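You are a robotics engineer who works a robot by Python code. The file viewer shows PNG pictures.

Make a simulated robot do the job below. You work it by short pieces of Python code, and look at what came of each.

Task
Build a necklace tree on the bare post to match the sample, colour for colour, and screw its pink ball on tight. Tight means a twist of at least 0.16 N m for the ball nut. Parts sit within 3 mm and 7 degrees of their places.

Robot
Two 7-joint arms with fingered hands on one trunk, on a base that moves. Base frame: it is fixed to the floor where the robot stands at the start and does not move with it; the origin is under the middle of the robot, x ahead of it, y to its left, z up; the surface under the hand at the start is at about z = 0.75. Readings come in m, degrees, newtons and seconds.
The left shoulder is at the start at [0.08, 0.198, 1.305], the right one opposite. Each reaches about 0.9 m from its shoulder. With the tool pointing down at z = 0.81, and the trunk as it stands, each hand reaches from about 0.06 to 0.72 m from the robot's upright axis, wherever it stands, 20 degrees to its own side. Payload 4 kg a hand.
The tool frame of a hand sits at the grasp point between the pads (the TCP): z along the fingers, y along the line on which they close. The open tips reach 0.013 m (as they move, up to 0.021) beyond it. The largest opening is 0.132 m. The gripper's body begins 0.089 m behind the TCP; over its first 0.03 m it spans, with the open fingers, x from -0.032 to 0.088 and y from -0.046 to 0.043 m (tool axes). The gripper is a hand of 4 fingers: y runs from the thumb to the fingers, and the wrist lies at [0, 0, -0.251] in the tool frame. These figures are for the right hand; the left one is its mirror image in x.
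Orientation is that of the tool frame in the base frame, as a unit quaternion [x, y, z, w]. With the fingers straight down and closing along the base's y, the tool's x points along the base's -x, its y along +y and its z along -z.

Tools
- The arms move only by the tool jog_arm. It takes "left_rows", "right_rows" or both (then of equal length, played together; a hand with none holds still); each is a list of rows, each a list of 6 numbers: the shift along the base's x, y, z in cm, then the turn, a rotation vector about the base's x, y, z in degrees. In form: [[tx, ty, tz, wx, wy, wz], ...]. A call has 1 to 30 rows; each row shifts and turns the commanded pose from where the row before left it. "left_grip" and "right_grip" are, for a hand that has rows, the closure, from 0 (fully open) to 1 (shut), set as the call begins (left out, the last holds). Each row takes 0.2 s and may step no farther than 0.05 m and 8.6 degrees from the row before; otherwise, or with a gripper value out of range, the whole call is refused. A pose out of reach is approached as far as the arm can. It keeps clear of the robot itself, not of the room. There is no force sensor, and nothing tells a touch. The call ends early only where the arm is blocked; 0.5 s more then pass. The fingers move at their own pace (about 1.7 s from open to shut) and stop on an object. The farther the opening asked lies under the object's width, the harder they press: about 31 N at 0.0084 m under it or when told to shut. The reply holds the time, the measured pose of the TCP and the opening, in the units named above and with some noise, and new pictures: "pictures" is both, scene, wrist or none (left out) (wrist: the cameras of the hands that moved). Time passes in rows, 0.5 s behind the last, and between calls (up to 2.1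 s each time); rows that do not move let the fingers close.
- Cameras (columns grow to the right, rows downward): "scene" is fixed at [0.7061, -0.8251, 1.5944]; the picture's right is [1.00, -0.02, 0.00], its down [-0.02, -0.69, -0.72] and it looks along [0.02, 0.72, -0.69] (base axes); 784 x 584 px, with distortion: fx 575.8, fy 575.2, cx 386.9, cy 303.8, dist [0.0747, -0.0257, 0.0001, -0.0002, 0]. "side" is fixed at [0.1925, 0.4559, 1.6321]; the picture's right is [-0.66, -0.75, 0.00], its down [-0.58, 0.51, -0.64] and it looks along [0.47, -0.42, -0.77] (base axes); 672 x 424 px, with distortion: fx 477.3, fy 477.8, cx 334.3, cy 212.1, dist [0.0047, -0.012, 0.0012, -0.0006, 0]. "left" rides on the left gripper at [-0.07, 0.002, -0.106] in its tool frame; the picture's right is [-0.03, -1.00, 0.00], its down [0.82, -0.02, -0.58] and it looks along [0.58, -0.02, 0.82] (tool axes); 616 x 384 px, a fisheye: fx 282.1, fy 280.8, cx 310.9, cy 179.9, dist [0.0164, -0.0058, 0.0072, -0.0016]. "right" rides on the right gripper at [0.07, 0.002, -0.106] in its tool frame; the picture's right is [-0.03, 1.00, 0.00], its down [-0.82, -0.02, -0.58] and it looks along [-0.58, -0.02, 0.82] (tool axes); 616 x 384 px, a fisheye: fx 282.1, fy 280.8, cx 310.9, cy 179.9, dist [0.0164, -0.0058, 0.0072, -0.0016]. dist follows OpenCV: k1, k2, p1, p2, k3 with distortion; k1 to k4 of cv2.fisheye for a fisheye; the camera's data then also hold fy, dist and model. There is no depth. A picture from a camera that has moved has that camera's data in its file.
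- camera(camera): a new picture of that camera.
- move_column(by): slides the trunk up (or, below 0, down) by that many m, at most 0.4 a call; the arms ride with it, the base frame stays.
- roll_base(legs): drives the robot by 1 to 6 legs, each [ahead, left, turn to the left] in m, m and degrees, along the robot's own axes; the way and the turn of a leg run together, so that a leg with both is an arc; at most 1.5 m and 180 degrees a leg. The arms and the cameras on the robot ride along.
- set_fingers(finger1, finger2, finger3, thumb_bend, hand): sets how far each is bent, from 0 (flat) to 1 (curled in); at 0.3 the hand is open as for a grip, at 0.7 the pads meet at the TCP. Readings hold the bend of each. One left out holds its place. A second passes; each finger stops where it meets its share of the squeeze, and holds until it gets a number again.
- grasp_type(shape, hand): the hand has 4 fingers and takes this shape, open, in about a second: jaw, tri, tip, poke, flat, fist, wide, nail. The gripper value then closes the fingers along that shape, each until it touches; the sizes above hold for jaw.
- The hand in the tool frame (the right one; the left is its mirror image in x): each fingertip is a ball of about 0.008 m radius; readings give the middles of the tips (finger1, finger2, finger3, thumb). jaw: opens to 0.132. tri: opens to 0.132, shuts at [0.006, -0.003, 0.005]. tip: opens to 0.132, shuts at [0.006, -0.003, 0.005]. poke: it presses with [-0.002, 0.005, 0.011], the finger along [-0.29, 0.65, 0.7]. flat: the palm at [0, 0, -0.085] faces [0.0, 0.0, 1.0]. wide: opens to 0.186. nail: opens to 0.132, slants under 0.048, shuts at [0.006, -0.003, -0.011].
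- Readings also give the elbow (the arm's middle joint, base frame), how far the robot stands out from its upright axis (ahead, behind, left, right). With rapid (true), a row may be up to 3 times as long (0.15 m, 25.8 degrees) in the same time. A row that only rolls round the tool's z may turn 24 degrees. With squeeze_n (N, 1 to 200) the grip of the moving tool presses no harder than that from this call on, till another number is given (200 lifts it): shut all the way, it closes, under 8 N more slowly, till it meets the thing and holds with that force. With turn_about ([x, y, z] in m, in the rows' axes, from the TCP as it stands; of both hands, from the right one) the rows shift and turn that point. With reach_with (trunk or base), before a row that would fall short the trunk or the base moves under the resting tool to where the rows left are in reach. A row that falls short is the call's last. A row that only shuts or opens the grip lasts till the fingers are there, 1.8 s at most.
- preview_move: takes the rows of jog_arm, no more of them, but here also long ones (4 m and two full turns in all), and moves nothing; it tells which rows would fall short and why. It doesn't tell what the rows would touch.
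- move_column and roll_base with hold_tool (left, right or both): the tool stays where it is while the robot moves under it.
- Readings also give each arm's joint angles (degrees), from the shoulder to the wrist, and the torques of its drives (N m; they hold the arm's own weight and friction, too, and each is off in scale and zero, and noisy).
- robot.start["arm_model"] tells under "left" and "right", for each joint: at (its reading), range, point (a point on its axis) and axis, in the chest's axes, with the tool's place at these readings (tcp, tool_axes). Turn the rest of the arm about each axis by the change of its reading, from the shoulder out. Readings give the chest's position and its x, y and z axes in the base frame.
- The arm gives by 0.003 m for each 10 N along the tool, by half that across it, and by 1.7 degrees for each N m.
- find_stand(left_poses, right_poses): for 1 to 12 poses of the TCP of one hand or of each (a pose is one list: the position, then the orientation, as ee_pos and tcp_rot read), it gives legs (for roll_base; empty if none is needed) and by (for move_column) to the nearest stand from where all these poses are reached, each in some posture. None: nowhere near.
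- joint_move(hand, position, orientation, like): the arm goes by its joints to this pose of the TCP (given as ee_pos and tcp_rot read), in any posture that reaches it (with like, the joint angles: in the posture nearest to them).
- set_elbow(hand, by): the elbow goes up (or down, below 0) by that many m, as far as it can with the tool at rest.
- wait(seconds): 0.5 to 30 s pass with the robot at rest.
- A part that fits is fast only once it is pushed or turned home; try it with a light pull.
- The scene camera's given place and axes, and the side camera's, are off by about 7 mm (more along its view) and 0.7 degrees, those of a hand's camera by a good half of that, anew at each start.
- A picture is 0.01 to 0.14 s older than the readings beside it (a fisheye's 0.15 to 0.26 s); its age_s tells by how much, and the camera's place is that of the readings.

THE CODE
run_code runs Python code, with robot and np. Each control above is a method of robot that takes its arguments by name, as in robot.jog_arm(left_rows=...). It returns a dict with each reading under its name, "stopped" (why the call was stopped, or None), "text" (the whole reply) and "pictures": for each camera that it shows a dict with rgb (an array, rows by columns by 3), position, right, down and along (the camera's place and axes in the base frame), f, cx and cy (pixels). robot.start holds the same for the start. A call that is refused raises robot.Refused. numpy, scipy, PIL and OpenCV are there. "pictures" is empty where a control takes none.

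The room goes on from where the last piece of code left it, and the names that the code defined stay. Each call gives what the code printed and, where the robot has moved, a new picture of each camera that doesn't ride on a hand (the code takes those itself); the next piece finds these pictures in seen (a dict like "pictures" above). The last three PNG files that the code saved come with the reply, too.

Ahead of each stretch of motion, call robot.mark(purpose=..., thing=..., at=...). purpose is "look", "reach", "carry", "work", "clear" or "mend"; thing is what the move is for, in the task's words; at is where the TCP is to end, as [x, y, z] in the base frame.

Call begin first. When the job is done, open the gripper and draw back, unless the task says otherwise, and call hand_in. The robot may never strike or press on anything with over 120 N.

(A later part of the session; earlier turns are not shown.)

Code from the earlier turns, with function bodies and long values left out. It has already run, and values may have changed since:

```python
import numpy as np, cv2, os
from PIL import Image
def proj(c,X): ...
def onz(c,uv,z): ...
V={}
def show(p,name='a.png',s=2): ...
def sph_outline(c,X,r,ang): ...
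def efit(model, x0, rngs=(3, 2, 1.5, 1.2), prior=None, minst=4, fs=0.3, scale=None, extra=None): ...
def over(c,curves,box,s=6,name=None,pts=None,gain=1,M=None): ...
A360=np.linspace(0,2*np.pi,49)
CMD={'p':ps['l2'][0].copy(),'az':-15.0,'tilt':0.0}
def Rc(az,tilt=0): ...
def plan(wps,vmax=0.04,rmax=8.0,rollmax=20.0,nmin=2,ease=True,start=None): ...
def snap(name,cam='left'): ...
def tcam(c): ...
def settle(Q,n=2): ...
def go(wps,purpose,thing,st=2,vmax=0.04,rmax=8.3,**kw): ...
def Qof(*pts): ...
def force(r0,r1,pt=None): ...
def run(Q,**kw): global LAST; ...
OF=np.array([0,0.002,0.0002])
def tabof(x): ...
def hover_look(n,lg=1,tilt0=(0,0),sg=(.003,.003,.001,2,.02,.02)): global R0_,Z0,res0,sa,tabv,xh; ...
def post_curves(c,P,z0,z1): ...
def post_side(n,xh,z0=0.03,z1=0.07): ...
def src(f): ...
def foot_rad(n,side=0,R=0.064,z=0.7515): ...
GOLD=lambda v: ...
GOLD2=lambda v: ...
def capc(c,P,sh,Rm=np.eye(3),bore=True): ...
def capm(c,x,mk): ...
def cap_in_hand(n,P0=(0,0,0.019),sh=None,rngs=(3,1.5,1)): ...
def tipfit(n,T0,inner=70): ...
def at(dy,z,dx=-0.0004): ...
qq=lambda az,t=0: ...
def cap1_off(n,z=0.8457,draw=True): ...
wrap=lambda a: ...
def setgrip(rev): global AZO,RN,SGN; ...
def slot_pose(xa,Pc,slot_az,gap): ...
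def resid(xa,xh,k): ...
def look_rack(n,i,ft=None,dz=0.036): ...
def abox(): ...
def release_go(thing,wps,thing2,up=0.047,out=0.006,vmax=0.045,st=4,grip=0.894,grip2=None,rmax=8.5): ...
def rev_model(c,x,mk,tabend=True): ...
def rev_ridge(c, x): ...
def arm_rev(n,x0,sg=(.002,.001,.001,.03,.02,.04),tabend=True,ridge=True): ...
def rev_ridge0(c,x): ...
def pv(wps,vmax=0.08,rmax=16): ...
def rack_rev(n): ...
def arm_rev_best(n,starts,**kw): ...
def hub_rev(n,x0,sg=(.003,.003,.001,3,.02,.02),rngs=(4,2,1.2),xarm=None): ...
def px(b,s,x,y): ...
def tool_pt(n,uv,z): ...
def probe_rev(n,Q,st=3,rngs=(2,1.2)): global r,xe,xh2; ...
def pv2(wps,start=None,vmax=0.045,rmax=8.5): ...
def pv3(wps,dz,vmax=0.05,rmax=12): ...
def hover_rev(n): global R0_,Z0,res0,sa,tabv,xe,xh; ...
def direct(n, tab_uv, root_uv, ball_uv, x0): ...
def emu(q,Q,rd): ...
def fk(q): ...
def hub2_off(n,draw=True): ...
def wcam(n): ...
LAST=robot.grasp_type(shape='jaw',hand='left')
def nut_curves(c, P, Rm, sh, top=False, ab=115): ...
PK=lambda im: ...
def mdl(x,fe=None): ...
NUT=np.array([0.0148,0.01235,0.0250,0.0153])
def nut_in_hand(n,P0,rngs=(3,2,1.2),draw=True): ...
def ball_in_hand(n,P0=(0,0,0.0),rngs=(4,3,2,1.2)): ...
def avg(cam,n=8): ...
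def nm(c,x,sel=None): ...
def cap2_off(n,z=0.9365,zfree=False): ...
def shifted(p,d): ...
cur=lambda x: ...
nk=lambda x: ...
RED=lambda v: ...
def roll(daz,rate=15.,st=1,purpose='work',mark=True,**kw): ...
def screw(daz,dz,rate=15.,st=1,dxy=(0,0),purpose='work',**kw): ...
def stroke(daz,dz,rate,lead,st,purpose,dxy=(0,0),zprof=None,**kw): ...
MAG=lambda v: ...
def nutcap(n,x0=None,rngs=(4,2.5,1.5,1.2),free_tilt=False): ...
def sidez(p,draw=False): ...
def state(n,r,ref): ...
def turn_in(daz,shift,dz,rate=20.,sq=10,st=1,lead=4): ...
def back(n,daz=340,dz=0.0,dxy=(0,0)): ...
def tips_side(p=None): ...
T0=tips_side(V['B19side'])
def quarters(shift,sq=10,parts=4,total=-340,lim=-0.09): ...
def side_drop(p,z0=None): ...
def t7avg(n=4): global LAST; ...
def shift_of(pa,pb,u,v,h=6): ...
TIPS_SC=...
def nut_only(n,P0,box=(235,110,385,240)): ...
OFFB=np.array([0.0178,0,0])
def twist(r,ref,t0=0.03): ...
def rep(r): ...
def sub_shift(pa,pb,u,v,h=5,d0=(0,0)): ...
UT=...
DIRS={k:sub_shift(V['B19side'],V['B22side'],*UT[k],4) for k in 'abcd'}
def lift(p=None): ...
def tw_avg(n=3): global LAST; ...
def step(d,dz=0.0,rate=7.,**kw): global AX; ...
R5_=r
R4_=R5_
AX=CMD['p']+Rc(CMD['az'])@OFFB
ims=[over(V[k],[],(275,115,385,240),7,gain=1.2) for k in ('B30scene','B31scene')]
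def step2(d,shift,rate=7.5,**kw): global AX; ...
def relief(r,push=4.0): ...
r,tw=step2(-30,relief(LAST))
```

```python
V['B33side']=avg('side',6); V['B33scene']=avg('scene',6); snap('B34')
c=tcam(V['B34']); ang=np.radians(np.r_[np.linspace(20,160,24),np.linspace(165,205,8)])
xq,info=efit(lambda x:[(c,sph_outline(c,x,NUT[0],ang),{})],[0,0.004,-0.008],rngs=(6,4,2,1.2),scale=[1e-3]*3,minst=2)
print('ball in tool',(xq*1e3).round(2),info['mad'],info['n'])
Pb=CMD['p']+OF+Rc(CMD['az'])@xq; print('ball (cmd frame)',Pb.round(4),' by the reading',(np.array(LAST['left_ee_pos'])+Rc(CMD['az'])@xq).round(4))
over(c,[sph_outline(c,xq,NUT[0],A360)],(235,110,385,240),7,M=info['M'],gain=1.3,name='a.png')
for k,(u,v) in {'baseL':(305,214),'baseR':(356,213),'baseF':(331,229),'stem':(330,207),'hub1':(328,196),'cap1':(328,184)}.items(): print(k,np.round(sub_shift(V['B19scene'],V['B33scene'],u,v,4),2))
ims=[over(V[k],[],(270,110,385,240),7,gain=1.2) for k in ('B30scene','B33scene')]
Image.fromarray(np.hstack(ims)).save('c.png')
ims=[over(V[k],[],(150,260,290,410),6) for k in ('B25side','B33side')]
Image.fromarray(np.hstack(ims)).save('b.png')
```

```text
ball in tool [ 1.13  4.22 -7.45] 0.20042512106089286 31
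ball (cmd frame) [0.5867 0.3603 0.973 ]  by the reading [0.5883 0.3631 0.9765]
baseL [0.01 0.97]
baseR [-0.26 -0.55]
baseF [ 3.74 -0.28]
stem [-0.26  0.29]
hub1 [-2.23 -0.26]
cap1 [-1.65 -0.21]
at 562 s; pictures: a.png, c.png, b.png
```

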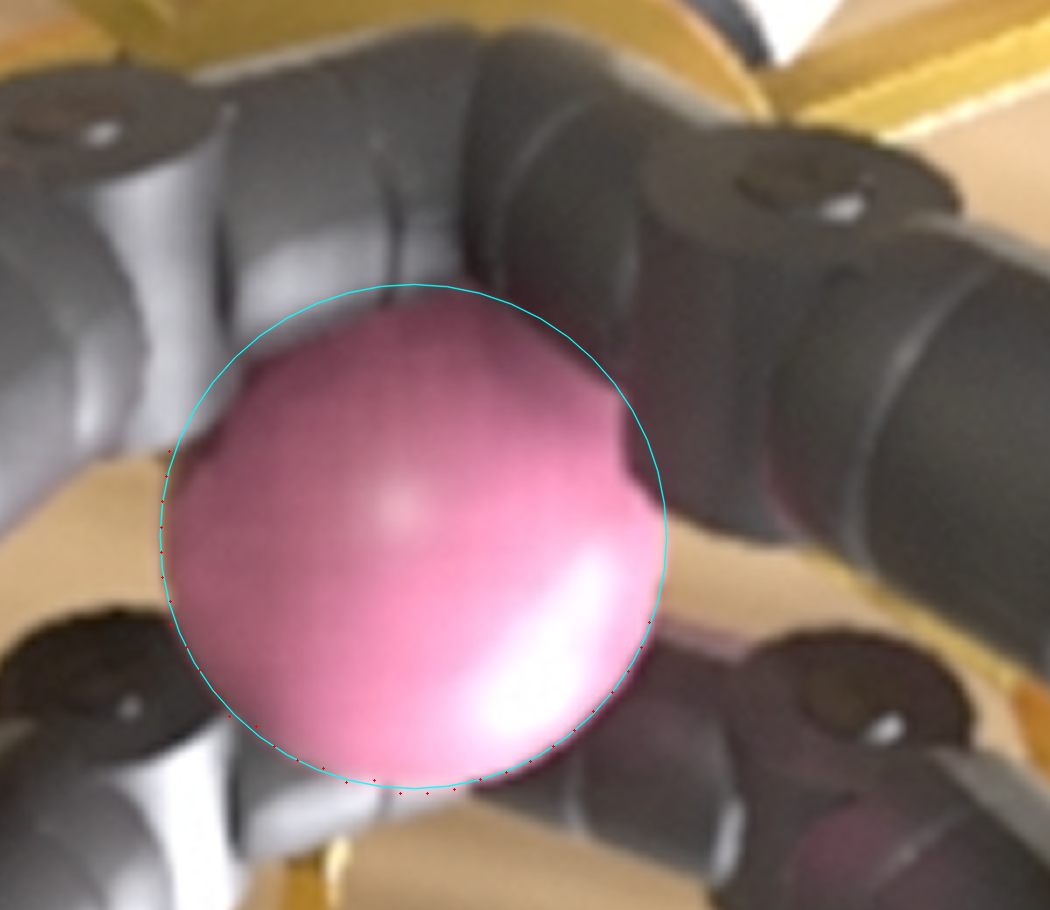

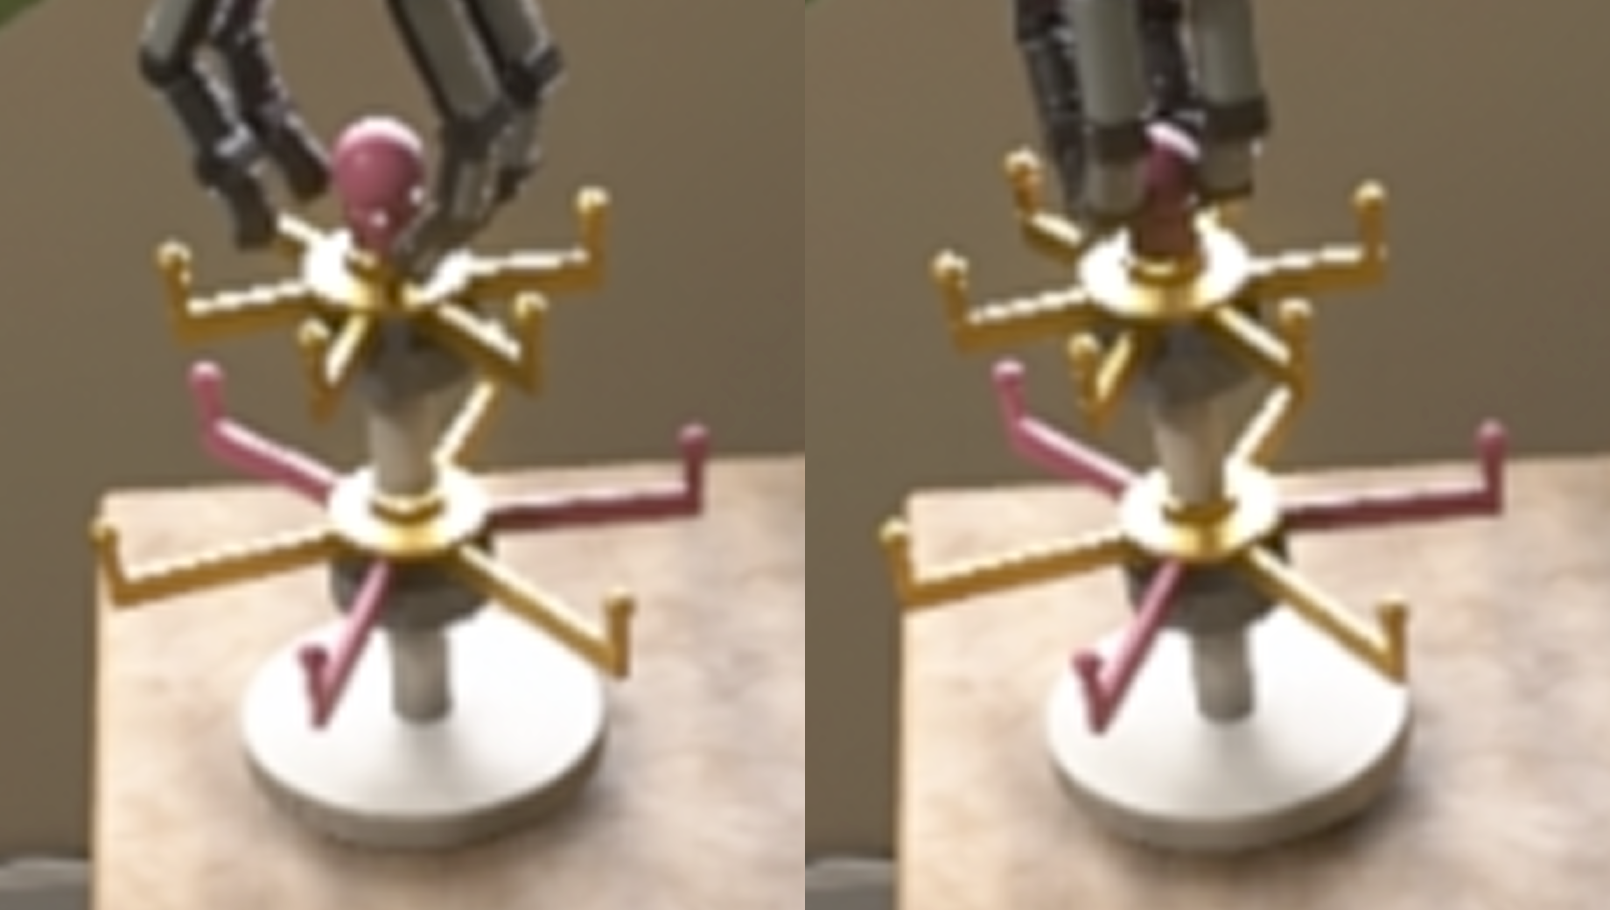

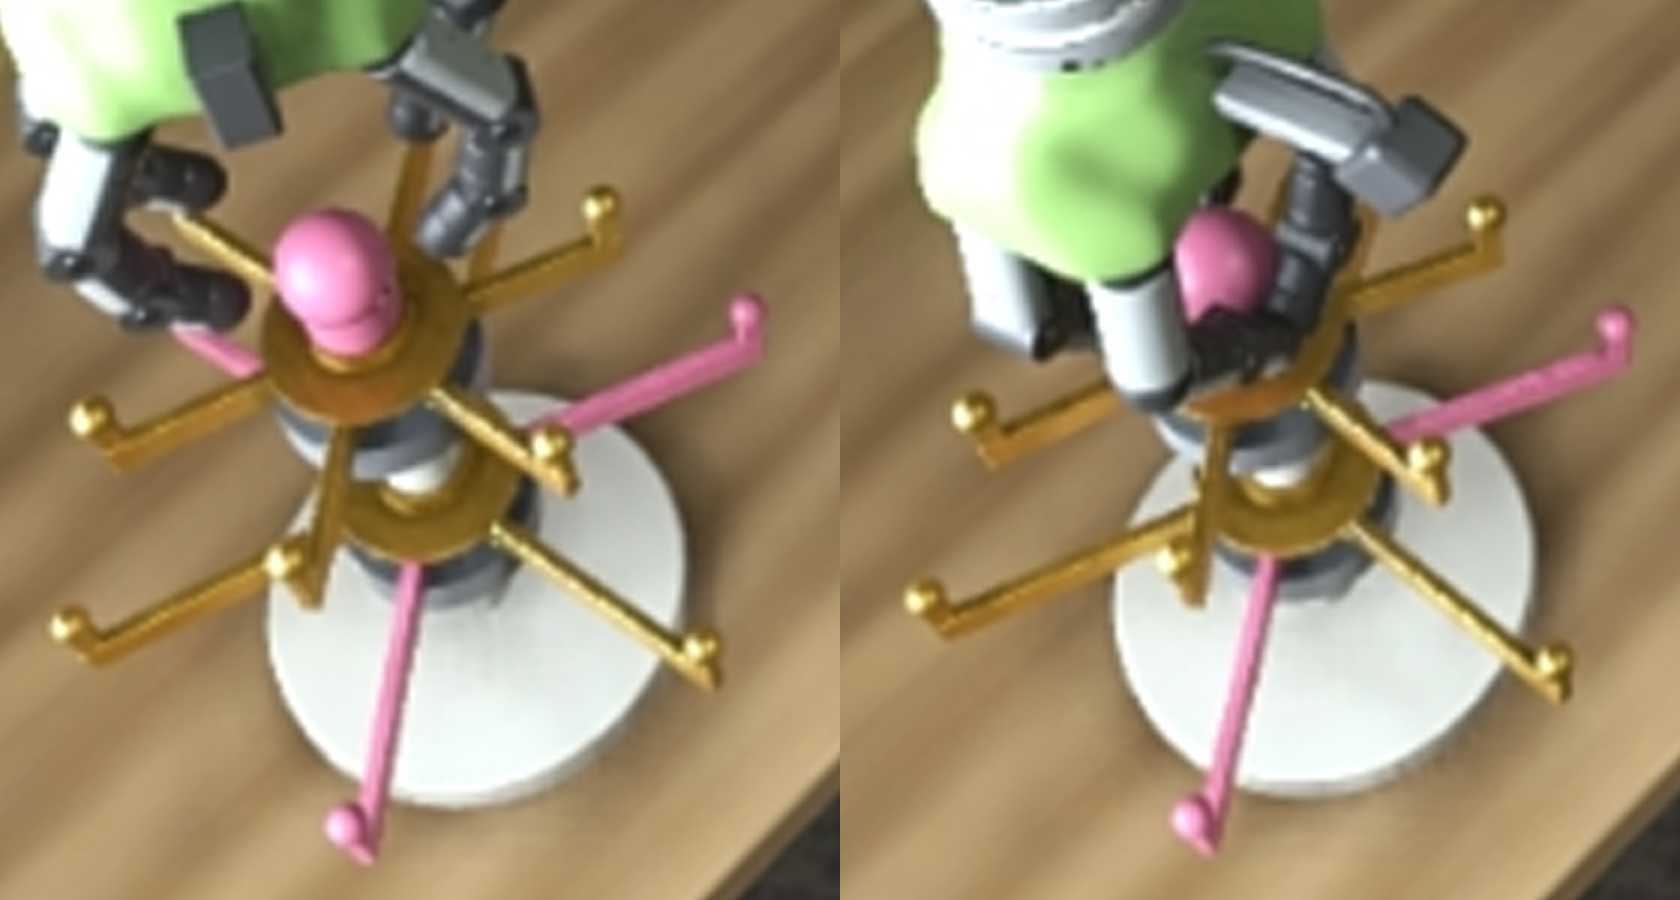

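```python
g=np.array([0.5988,0.3678,0.9662])
r=go([tuple(g)],'mend','necklace tree',vmax=0.002,st=2)
print('F',force(R4_,r).round(1),'tree',(tips_side()-T0).round(1),r['left_fingertips'])
V['B35side']=avg('side',6); V['B35scene']=avg('scene',6); snap('B35'); show(V['B35'],'b.png',2)
for k,(u,v) in {'baseL':(305,214),'baseR':(356,213),'stem':(330,207),'cap1':(328,184),'up L':(294,147),'up R':(355,139)}.items(): print(k,np.round(sub_shift(V['B30scene'],V['B35scene'],u,v,4),2))
ims=[over(V[k],[],(270,110,385,240),7,gain=1.2) for k in ('B30scene','B35scene')]
Image.fromarray(np.hstack(ims)).save('c.png')
```

```text
12 rows t 565.3  cmd [0.5988 0.3678 0.9662] az 202.0 err [-1.2  1.8  0.4] [-0.16  0.2   0.26] w 0.0003 q [80, 11, 80, 15, 130, 134, -3]
F [0.  0.1 0.1] tree [ 1.8  1.  -2.  -1.4] [[-0.0179, 0.0051, 0.0052], [0.0184, 0.0013, 0.002], [0.0176, -0.0063, 0.0046], [-0.0193, -0.0028, 0.004]]
baseL [0.15 0.83]
baseR [0.33 0.58]
stem [0.22 0.51]
cap1 [0.06 0.49]
up L [-0.03  0.34]
up R [0.23 0.55]
at 565 s; pictures: scene, side, b.png, c.png
```

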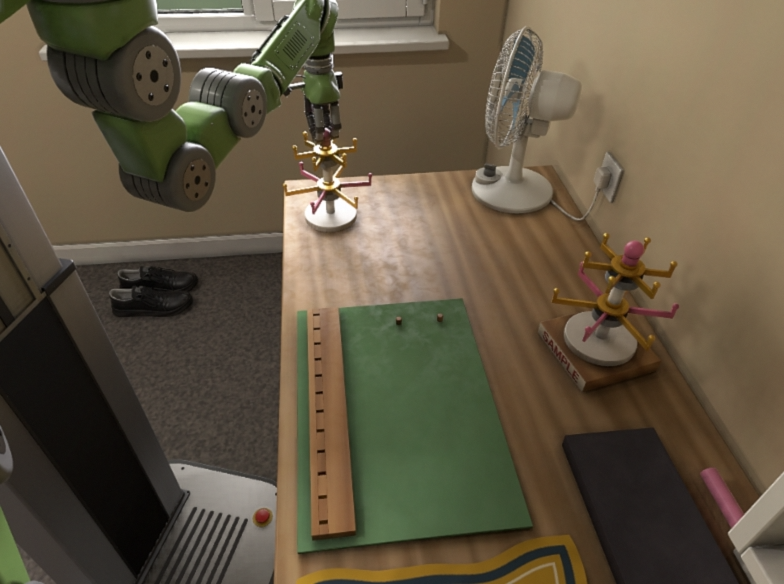

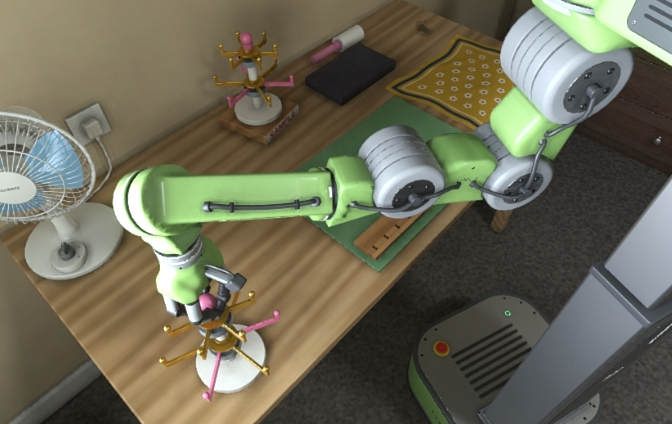

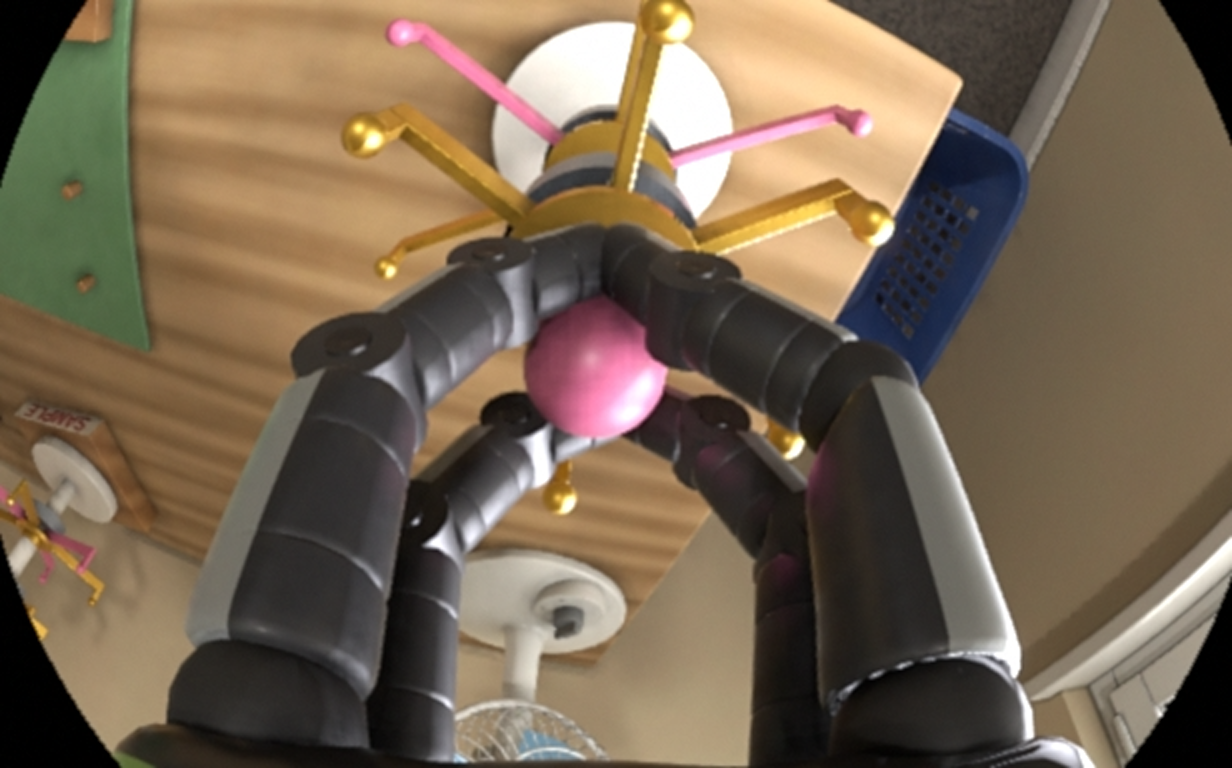

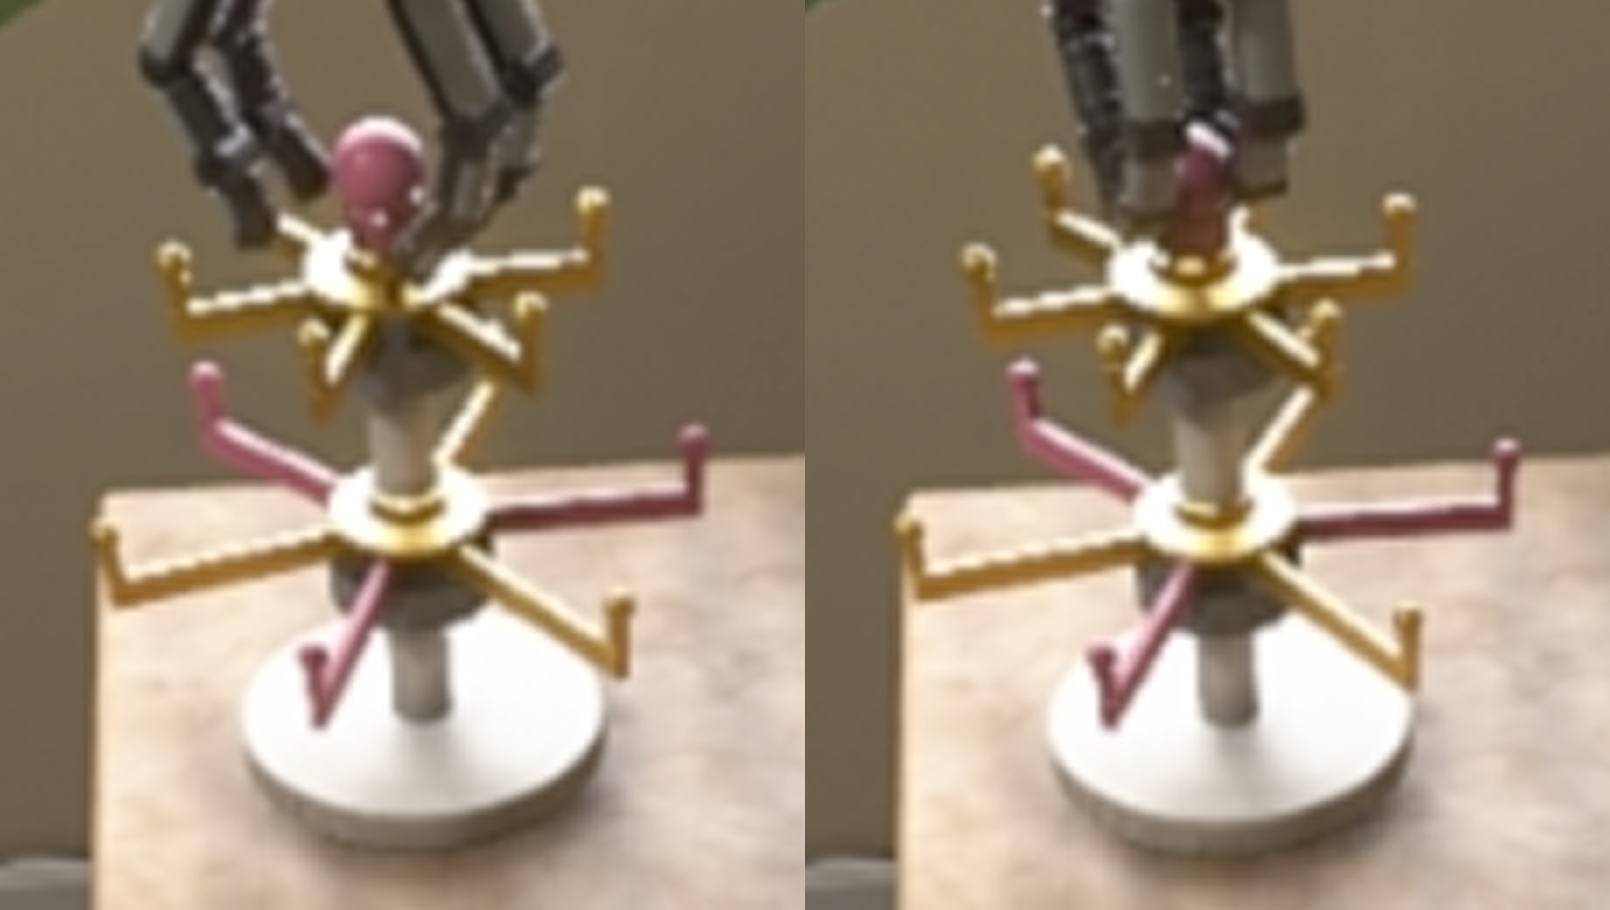

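```python
r=stroke(380-CMD['az'],0.9785-CMD['p'][2],20.,4,2,'work',dxy=(0.5995-CMD['p'][0],0.3658-CMD['p'][1]),left_grip=0.79) if False else None
g0=CMD['p'].copy(); g=np.array([0.5995,0.3658,0.9785])
Q=np.vstack([Qof(g0,g0,g0,g0),plan([(*g,380.)],vmax=0.004,rmax=20,rollmax=20)[1:]]); Q=settle(Q,2)
print(np.abs(np.diff(Q[:,:3],axis=0)).max()*1e3,np.abs(np.diff(Q[:,3])).max())
robot.mark(purpose='work',thing='pink ball nut',at=g.round(4).tolist())
r=run(Q,left_grip=0.80); R3_=r; print(r['left_joint torques'])
V['B36side']=avg('side',8); V['B36scene']=avg('scene',8); snap('B36')
xn7,im=nutcap('B36',np.array([0,0,0.0062,0.001,0,0.0436,0,0]),rngs=(3,2,1.5,1.2)); Image.fromarray(im).save('a.png'); show(V['B36'],'b.png',2)
```

```text
1.3660595290981847 19.768991559307125
t 569.5  cmd [0.5995 0.3658 0.9785] az 380.0 err [-0.1  3.1 -0.1] [ 0.25 -0.07  0.39] w 0.0259 q [80, 14, 61, 42, 112, 158, 157]
[-1.09, 16.14, 11.37, 6.82, 0.14, 0.1, 0.01]
B36 ball [-0.51 -1.12  7.15] cap [-1.01 -0.36 38.26] tilt [ 0.1 -0.1] gap -5.47 mad 0.17 102
at 570 s; pictures: scene, side, a.png, b.png
```

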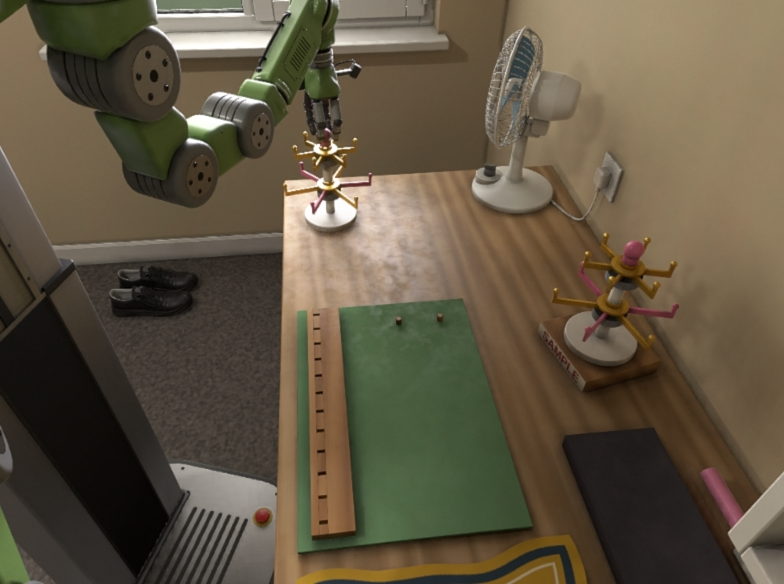

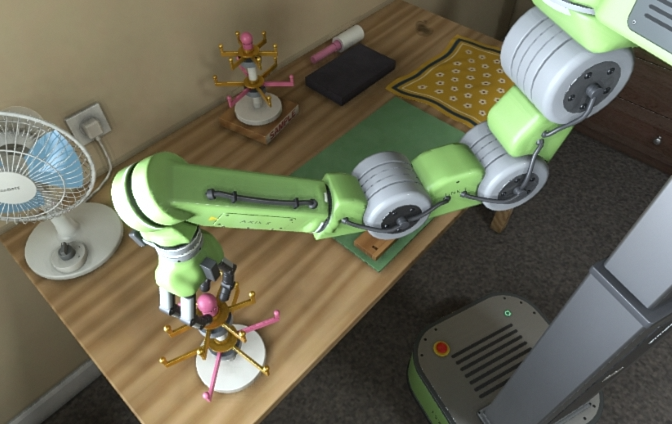

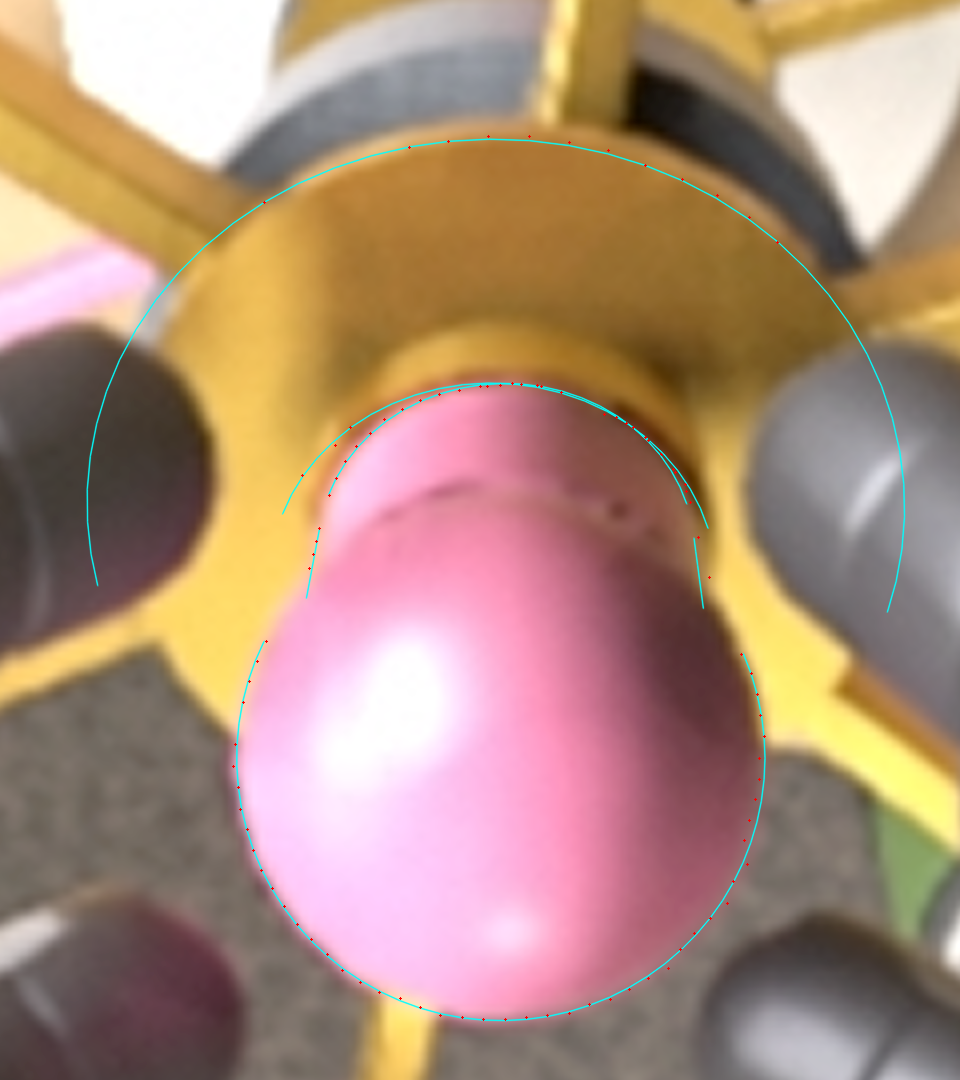

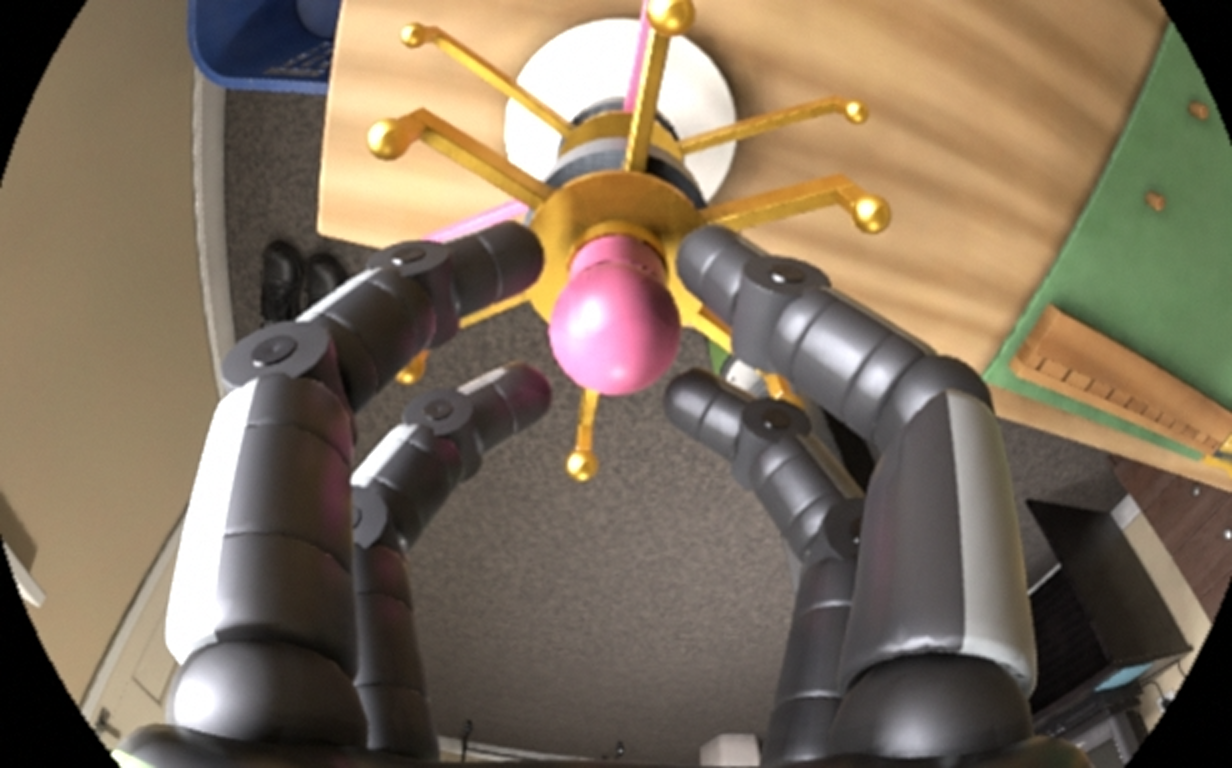

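```python
PB=V['B36side']
UT2={'a':(165,326),'b':(251,296),'c':(241,335),'d':(198,351),'low1':(277,314),'low2':(206,397),'low3':(163,360),'low4':(267,372)}
X3={k:onz(PB,np.array([uv],float),0.956 if len(k)==1 else 0.868)[0] for k,uv in UT2.items()}
CEN=onz(PB,np.array([[206.,303.]]),0.979)[0]
def tree_state(p=None):
    p=p or avg('side',5); A=[];b=[]
    for k,(u,v) in UT2.items():
        X=X3[k]; u0=proj(PB,X[None])[0]; J=lambda d:(proj(PB,(X+d)[None])[0]-u0)
        cols=[DIRS[k] if len(k)==1 else np.zeros(2),J(np.cross([0,0,np.radians(1)],X-CEN)),J(np.array([1e-3,0,0])),J(np.array([0,1e-3,0]))]
        A.append(np.array(cols).T); b.append(sub_shift(PB,p,u,v,4))
    x,*_=np.linalg.lstsq(np.vstack(A),np.concatenate(b),rcond=None); res=np.vstack(A)@x-np.concatenate(b)
    print('   lift +%.2f  turn %.2f deg  shift (%.2f, %.2f) mm  rms %.2f'%(*x,res.std())); return x
tree_state()
def vstep(d,shift=(0,0,0),dz=0.0,lead=0,rate=15.,**kw):
    g=CMD['p']+np.asarray(shift); n=int(np.ceil(abs(d)/rate))+1; w=np.ones(n); w[0]=w[-1]=0.5
    s=np.r_[np.zeros(lead),np.cumsum(w)]/w.sum()
    Q=np.array([[*CMD['p'],CMD['az'],0.]]+[[*(g+[0,0,dz*t]),CMD['az']+d*t,0.] for t in s])
    robot.mark(purpose='work',thing='pink ball nut',at=Q[-1,:3].round(4).tolist())
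    r=run(Q,**kw); ref=R3_ if CMD['az']>330 else R5_
    print('   t7 %.2f'%r['left_joint torques'][6],'F',force(ref,r).round(1),'tips y',(np.array(r['left_fingertips'])[:,1]*1e3).round(1)); x=tree_state(); return r,x
sh=Rc(380)@[-0.0003,-0.0011,0.0005]
for k in range(4):
    r,x=vstep(-85,sh if k==0 else (0,0,0),-0.0003,lead=7 if k==0 else 0,**({'left_grip':1.0,'squeeze_n':200} if k==0 else {}))
    if r['left_joint torques'][6]<-0.27 or abs(x[1])>2.5 or np.hypot(x[2],x[3])>1.5: break
snap('B37'); show(V['B37'],'b.png',2)
```

```text
lift +0.00  turn -0.00 deg  shift (0.00, 0.00) mm  rms 0.00
t 572.7  cmd [0.6002 0.3649 0.9777] az 295.0 err [-1.7  4.1  3.7] [ 0.36 -0.5   0.32] w 0.0002 q [80, 10, 74, 26, 124, 143, 84]
   t7 -0.08 F [-3.9 -0.4  6.2] tips y [ 7.9  0.  -8.7 -0.2]
   lift +0.28  turn 0.01 deg  shift (0.09, -0.01) mm  rms 0.04
t 574.4  cmd [0.6002 0.3649 0.9774] az 210.0 err [-1.3  4.6  4.1] [-0.06  0.22  0.38] w 0.0002 q [80, 11, 82, 14, 129, 136, 5]
   t7 -0.10 F [-1.  -0.7  5.1] tips y [ 7.9  0.  -8.7 -0.2]
   lift +0.30  turn 0.01 deg  shift (0.07, 0.01) mm  rms 0.03
t 576.2  cmd [0.6002 0.3649 0.9771] az 125.0 err [-0.2  2.8  4.6] [ 0.51 -0.01  0.08] w 0.0002 q [80, 11, 82, 13, 130, 135, -80]
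   t7 -0.05 F [-1.1 -1.   5.4] tips y [ 7.9  0.  -8.7 -0.2]
   lift +0.27  turn 0.00 deg  shift (0.11, -0.00) mm  rms 0.04
t 578.2  cmd [0.6002 0.3649 0.9768] az 40.0 err [-0.7  2.4  4.7] [ 0.7  -0.23  0.13] w 0.0002 q [80, 10, 83, 13, 130, 134, -164]
   t7 -0.07 F [-1.8 -2.6  5.5] tips y [ 7.9  0.  -8.7 -0.2]
   lift +0.28  turn 0.01 deg  shift (0.10, 0.01) mm  rms 0.04
at 578 s; pictures: scene, side, b.png
```

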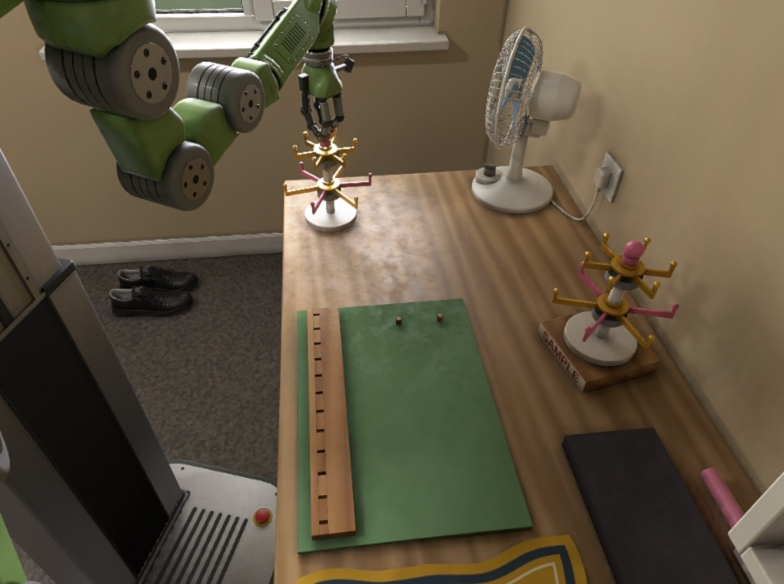

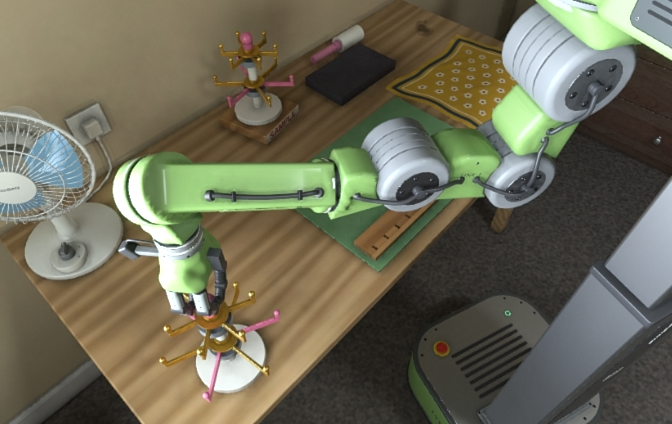

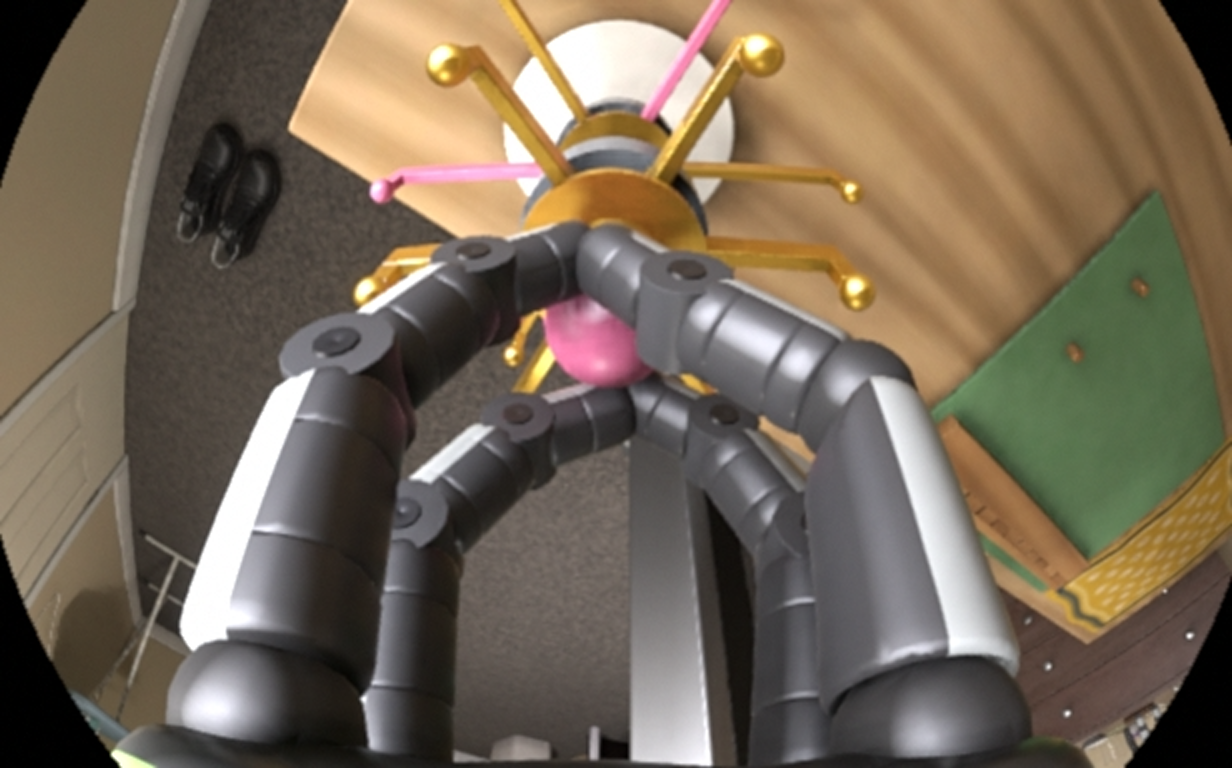

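```python
AXn=np.r_[0.5938,0.3518,0]+Rc(247)@[0.0171,-0.00143,0]+[0.0010,-0.0024,0]; AXn[2]=0.9753
g=AXn-Rc(250)@OFFB; g0=CMD['p'].copy(); print(AXn,g)
n=13; w=np.ones(n); w[0]=w[-1]=0.5; s=np.r_[np.zeros(4),np.cumsum(w)/w.sum()]
Q=settle(np.array([[*(g0+(g-g0)*t),CMD['az']+(250-CMD['az'])*t,0.] for t in s]),3)
print(np.linalg.norm(np.diff(Q[:,:3],axis=0),axis=1).max()*1e3,np.abs(np.diff(Q[:,3])).max())
robot.mark(purpose='work',thing='pink ball nut',at=g.round(4).tolist())
r=run(Q,left_grip=0.58); R6_=r; print(r['left_joint torques'])
V['B38side']=avg('side',8); tree_state(V['B38side']); snap('B38'); show(V['B38'],'b.png',2)
xq,im=nut_only('B38',[0.0178,0,0.0033],box=(235,115,385,245)); Image.fromarray(im).save('a.png'); print(r['left_fingertips'])
```

```text
[0.6002 0.3657 0.9753] [0.5941 0.349  0.9753]
1.423789100175911 17.5
t 582.9  cmd [0.5941 0.349  0.9753] az 250.0 err [-0.5  2.6  1.3] [-0.32  0.06 -0.2 ] w 0.0556 q [80, 6, 73, 34, 118, 150, 34]
[-0.44, 14.74, 11.86, 7.06, 0.09, 0.09, -0.02]
   lift +0.08  turn -0.01 deg  shift (0.10, 0.10) mm  rms 0.08
B38 ball [17.24 -0.08  4.86] mad 0.20 84
[[-0.0181, 0.0365, 0.005], [0.018, 0.036, 0.0049], [0.0186, -0.0351, 0.0056], [-0.0185, -0.036, 0.0049]]
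at 583 s; pictures: scene, side, b.png, a.png
```

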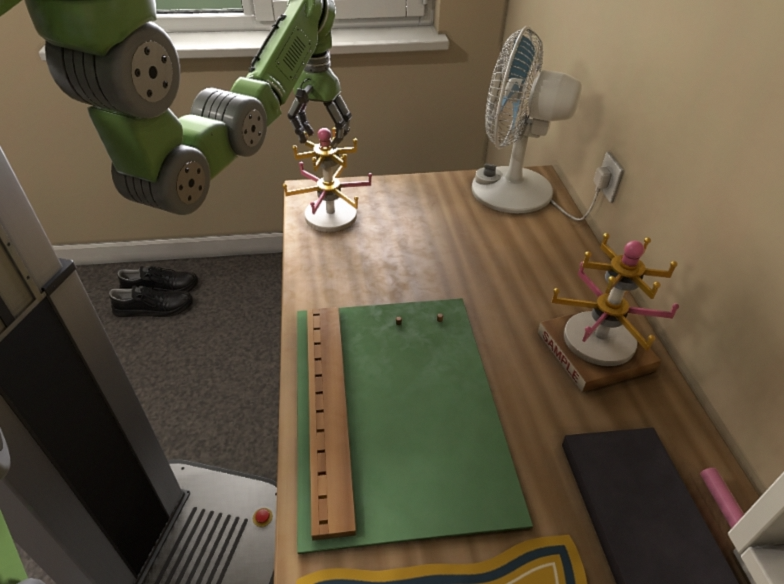

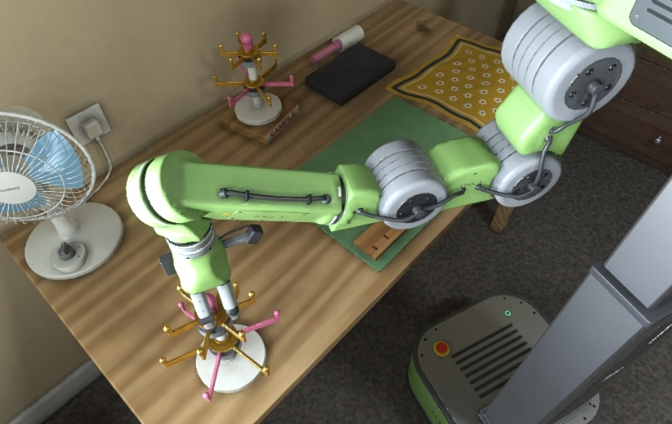

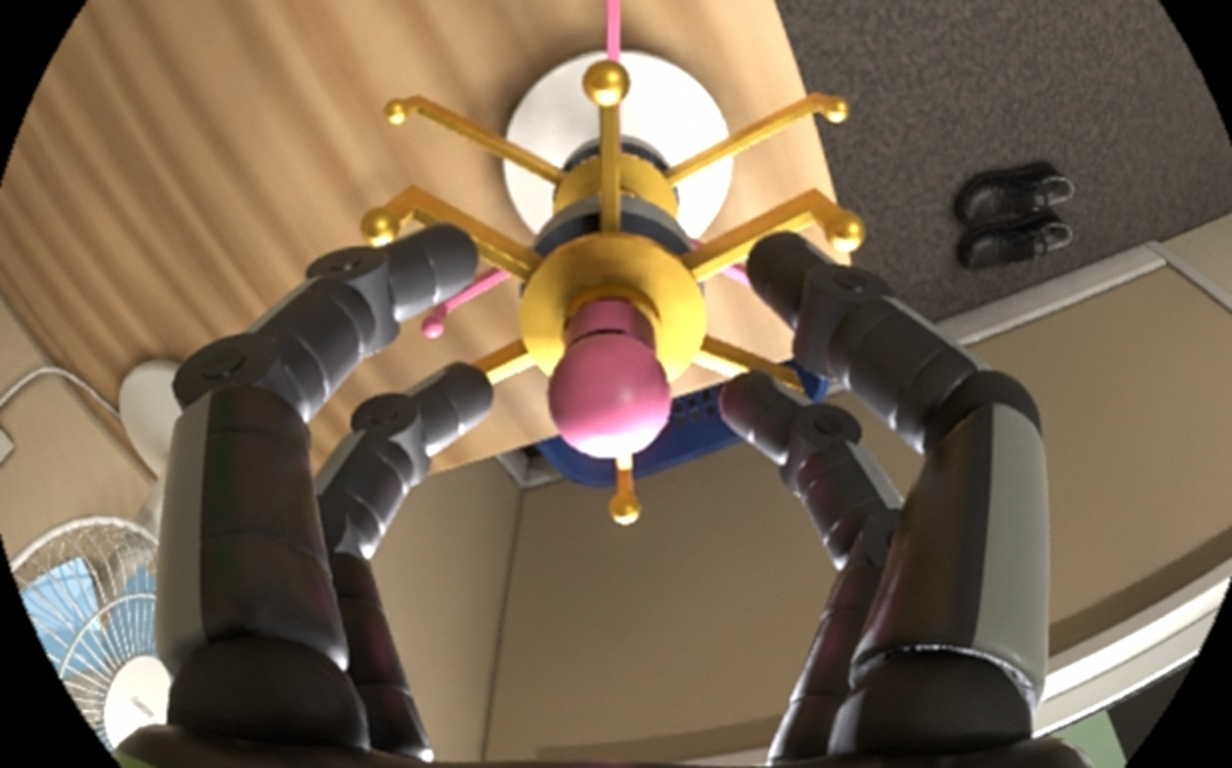

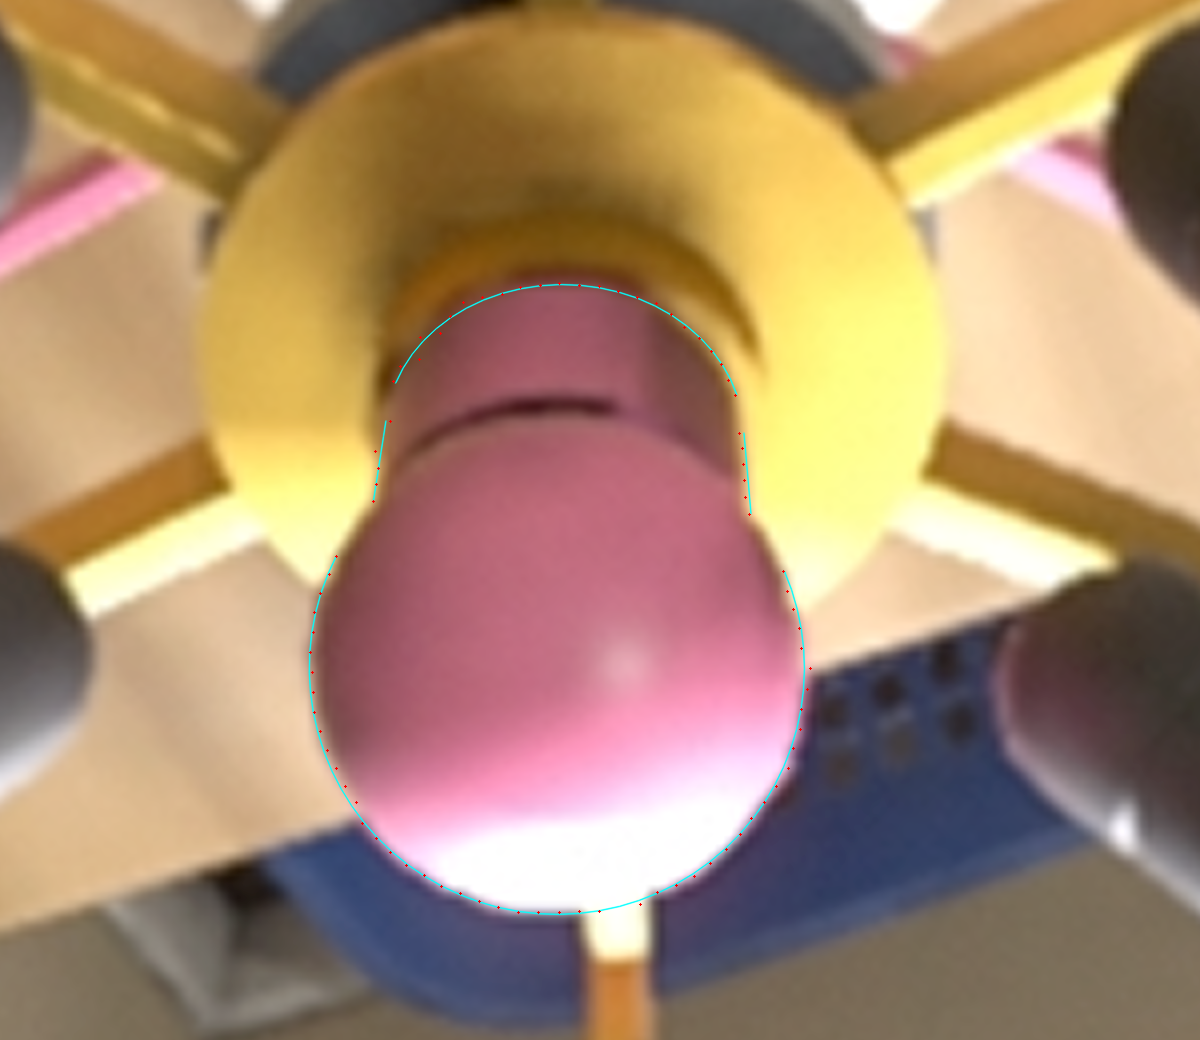

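```python
g=CMD['p']+Rc(250)@[-0.0008,0,0.0016]
robot.mark(purpose='work',thing='pink ball nut',at=g.round(4).tolist())
r=run(Qof(*[g]*12),left_grip=1.0,squeeze_n=200)
R4_=R6_; OFFB=np.array([0.018,0,0]); AX=CMD['p']+Rc(CMD['az'])@OFFB
def rep(r):
    tw,F=twist(r,R4_)
    print('   t7 %.2f twist %.2f'%(r['left_joint torques'][6],tw),'F tool',(F@Rc(CMD['az'])).round(1),'tips y',(np.array(r['left_fingertips'])[:,1]*1e3).round(1),'z',(np.array(r['left_fingertips'])[1:3,2]*1e3).round(1)); return tw
rep(r); tree_state(); snap('B39'); show(V['B39'],'b.png',2)
```

```text
t 585.8  cmd [0.5938 0.3482 0.9737] az 250.0 err [-1.3  3.6 -0.8] [-0.54  0.18 -0.2 ] w 0.0064 q [80, 6, 73, 34, 119, 150, 34]
   t7 -0.01 twist 0.03 F tool [-1.6 -0.6  3.2] tips y [  5.8  18.8 -18.   -2.4] z [3.6 4. ]
   lift +0.41  turn 0.05 deg  shift (0.17, 0.14) mm  rms 0.12
at 586 s; pictures: scene, side, b.png
```

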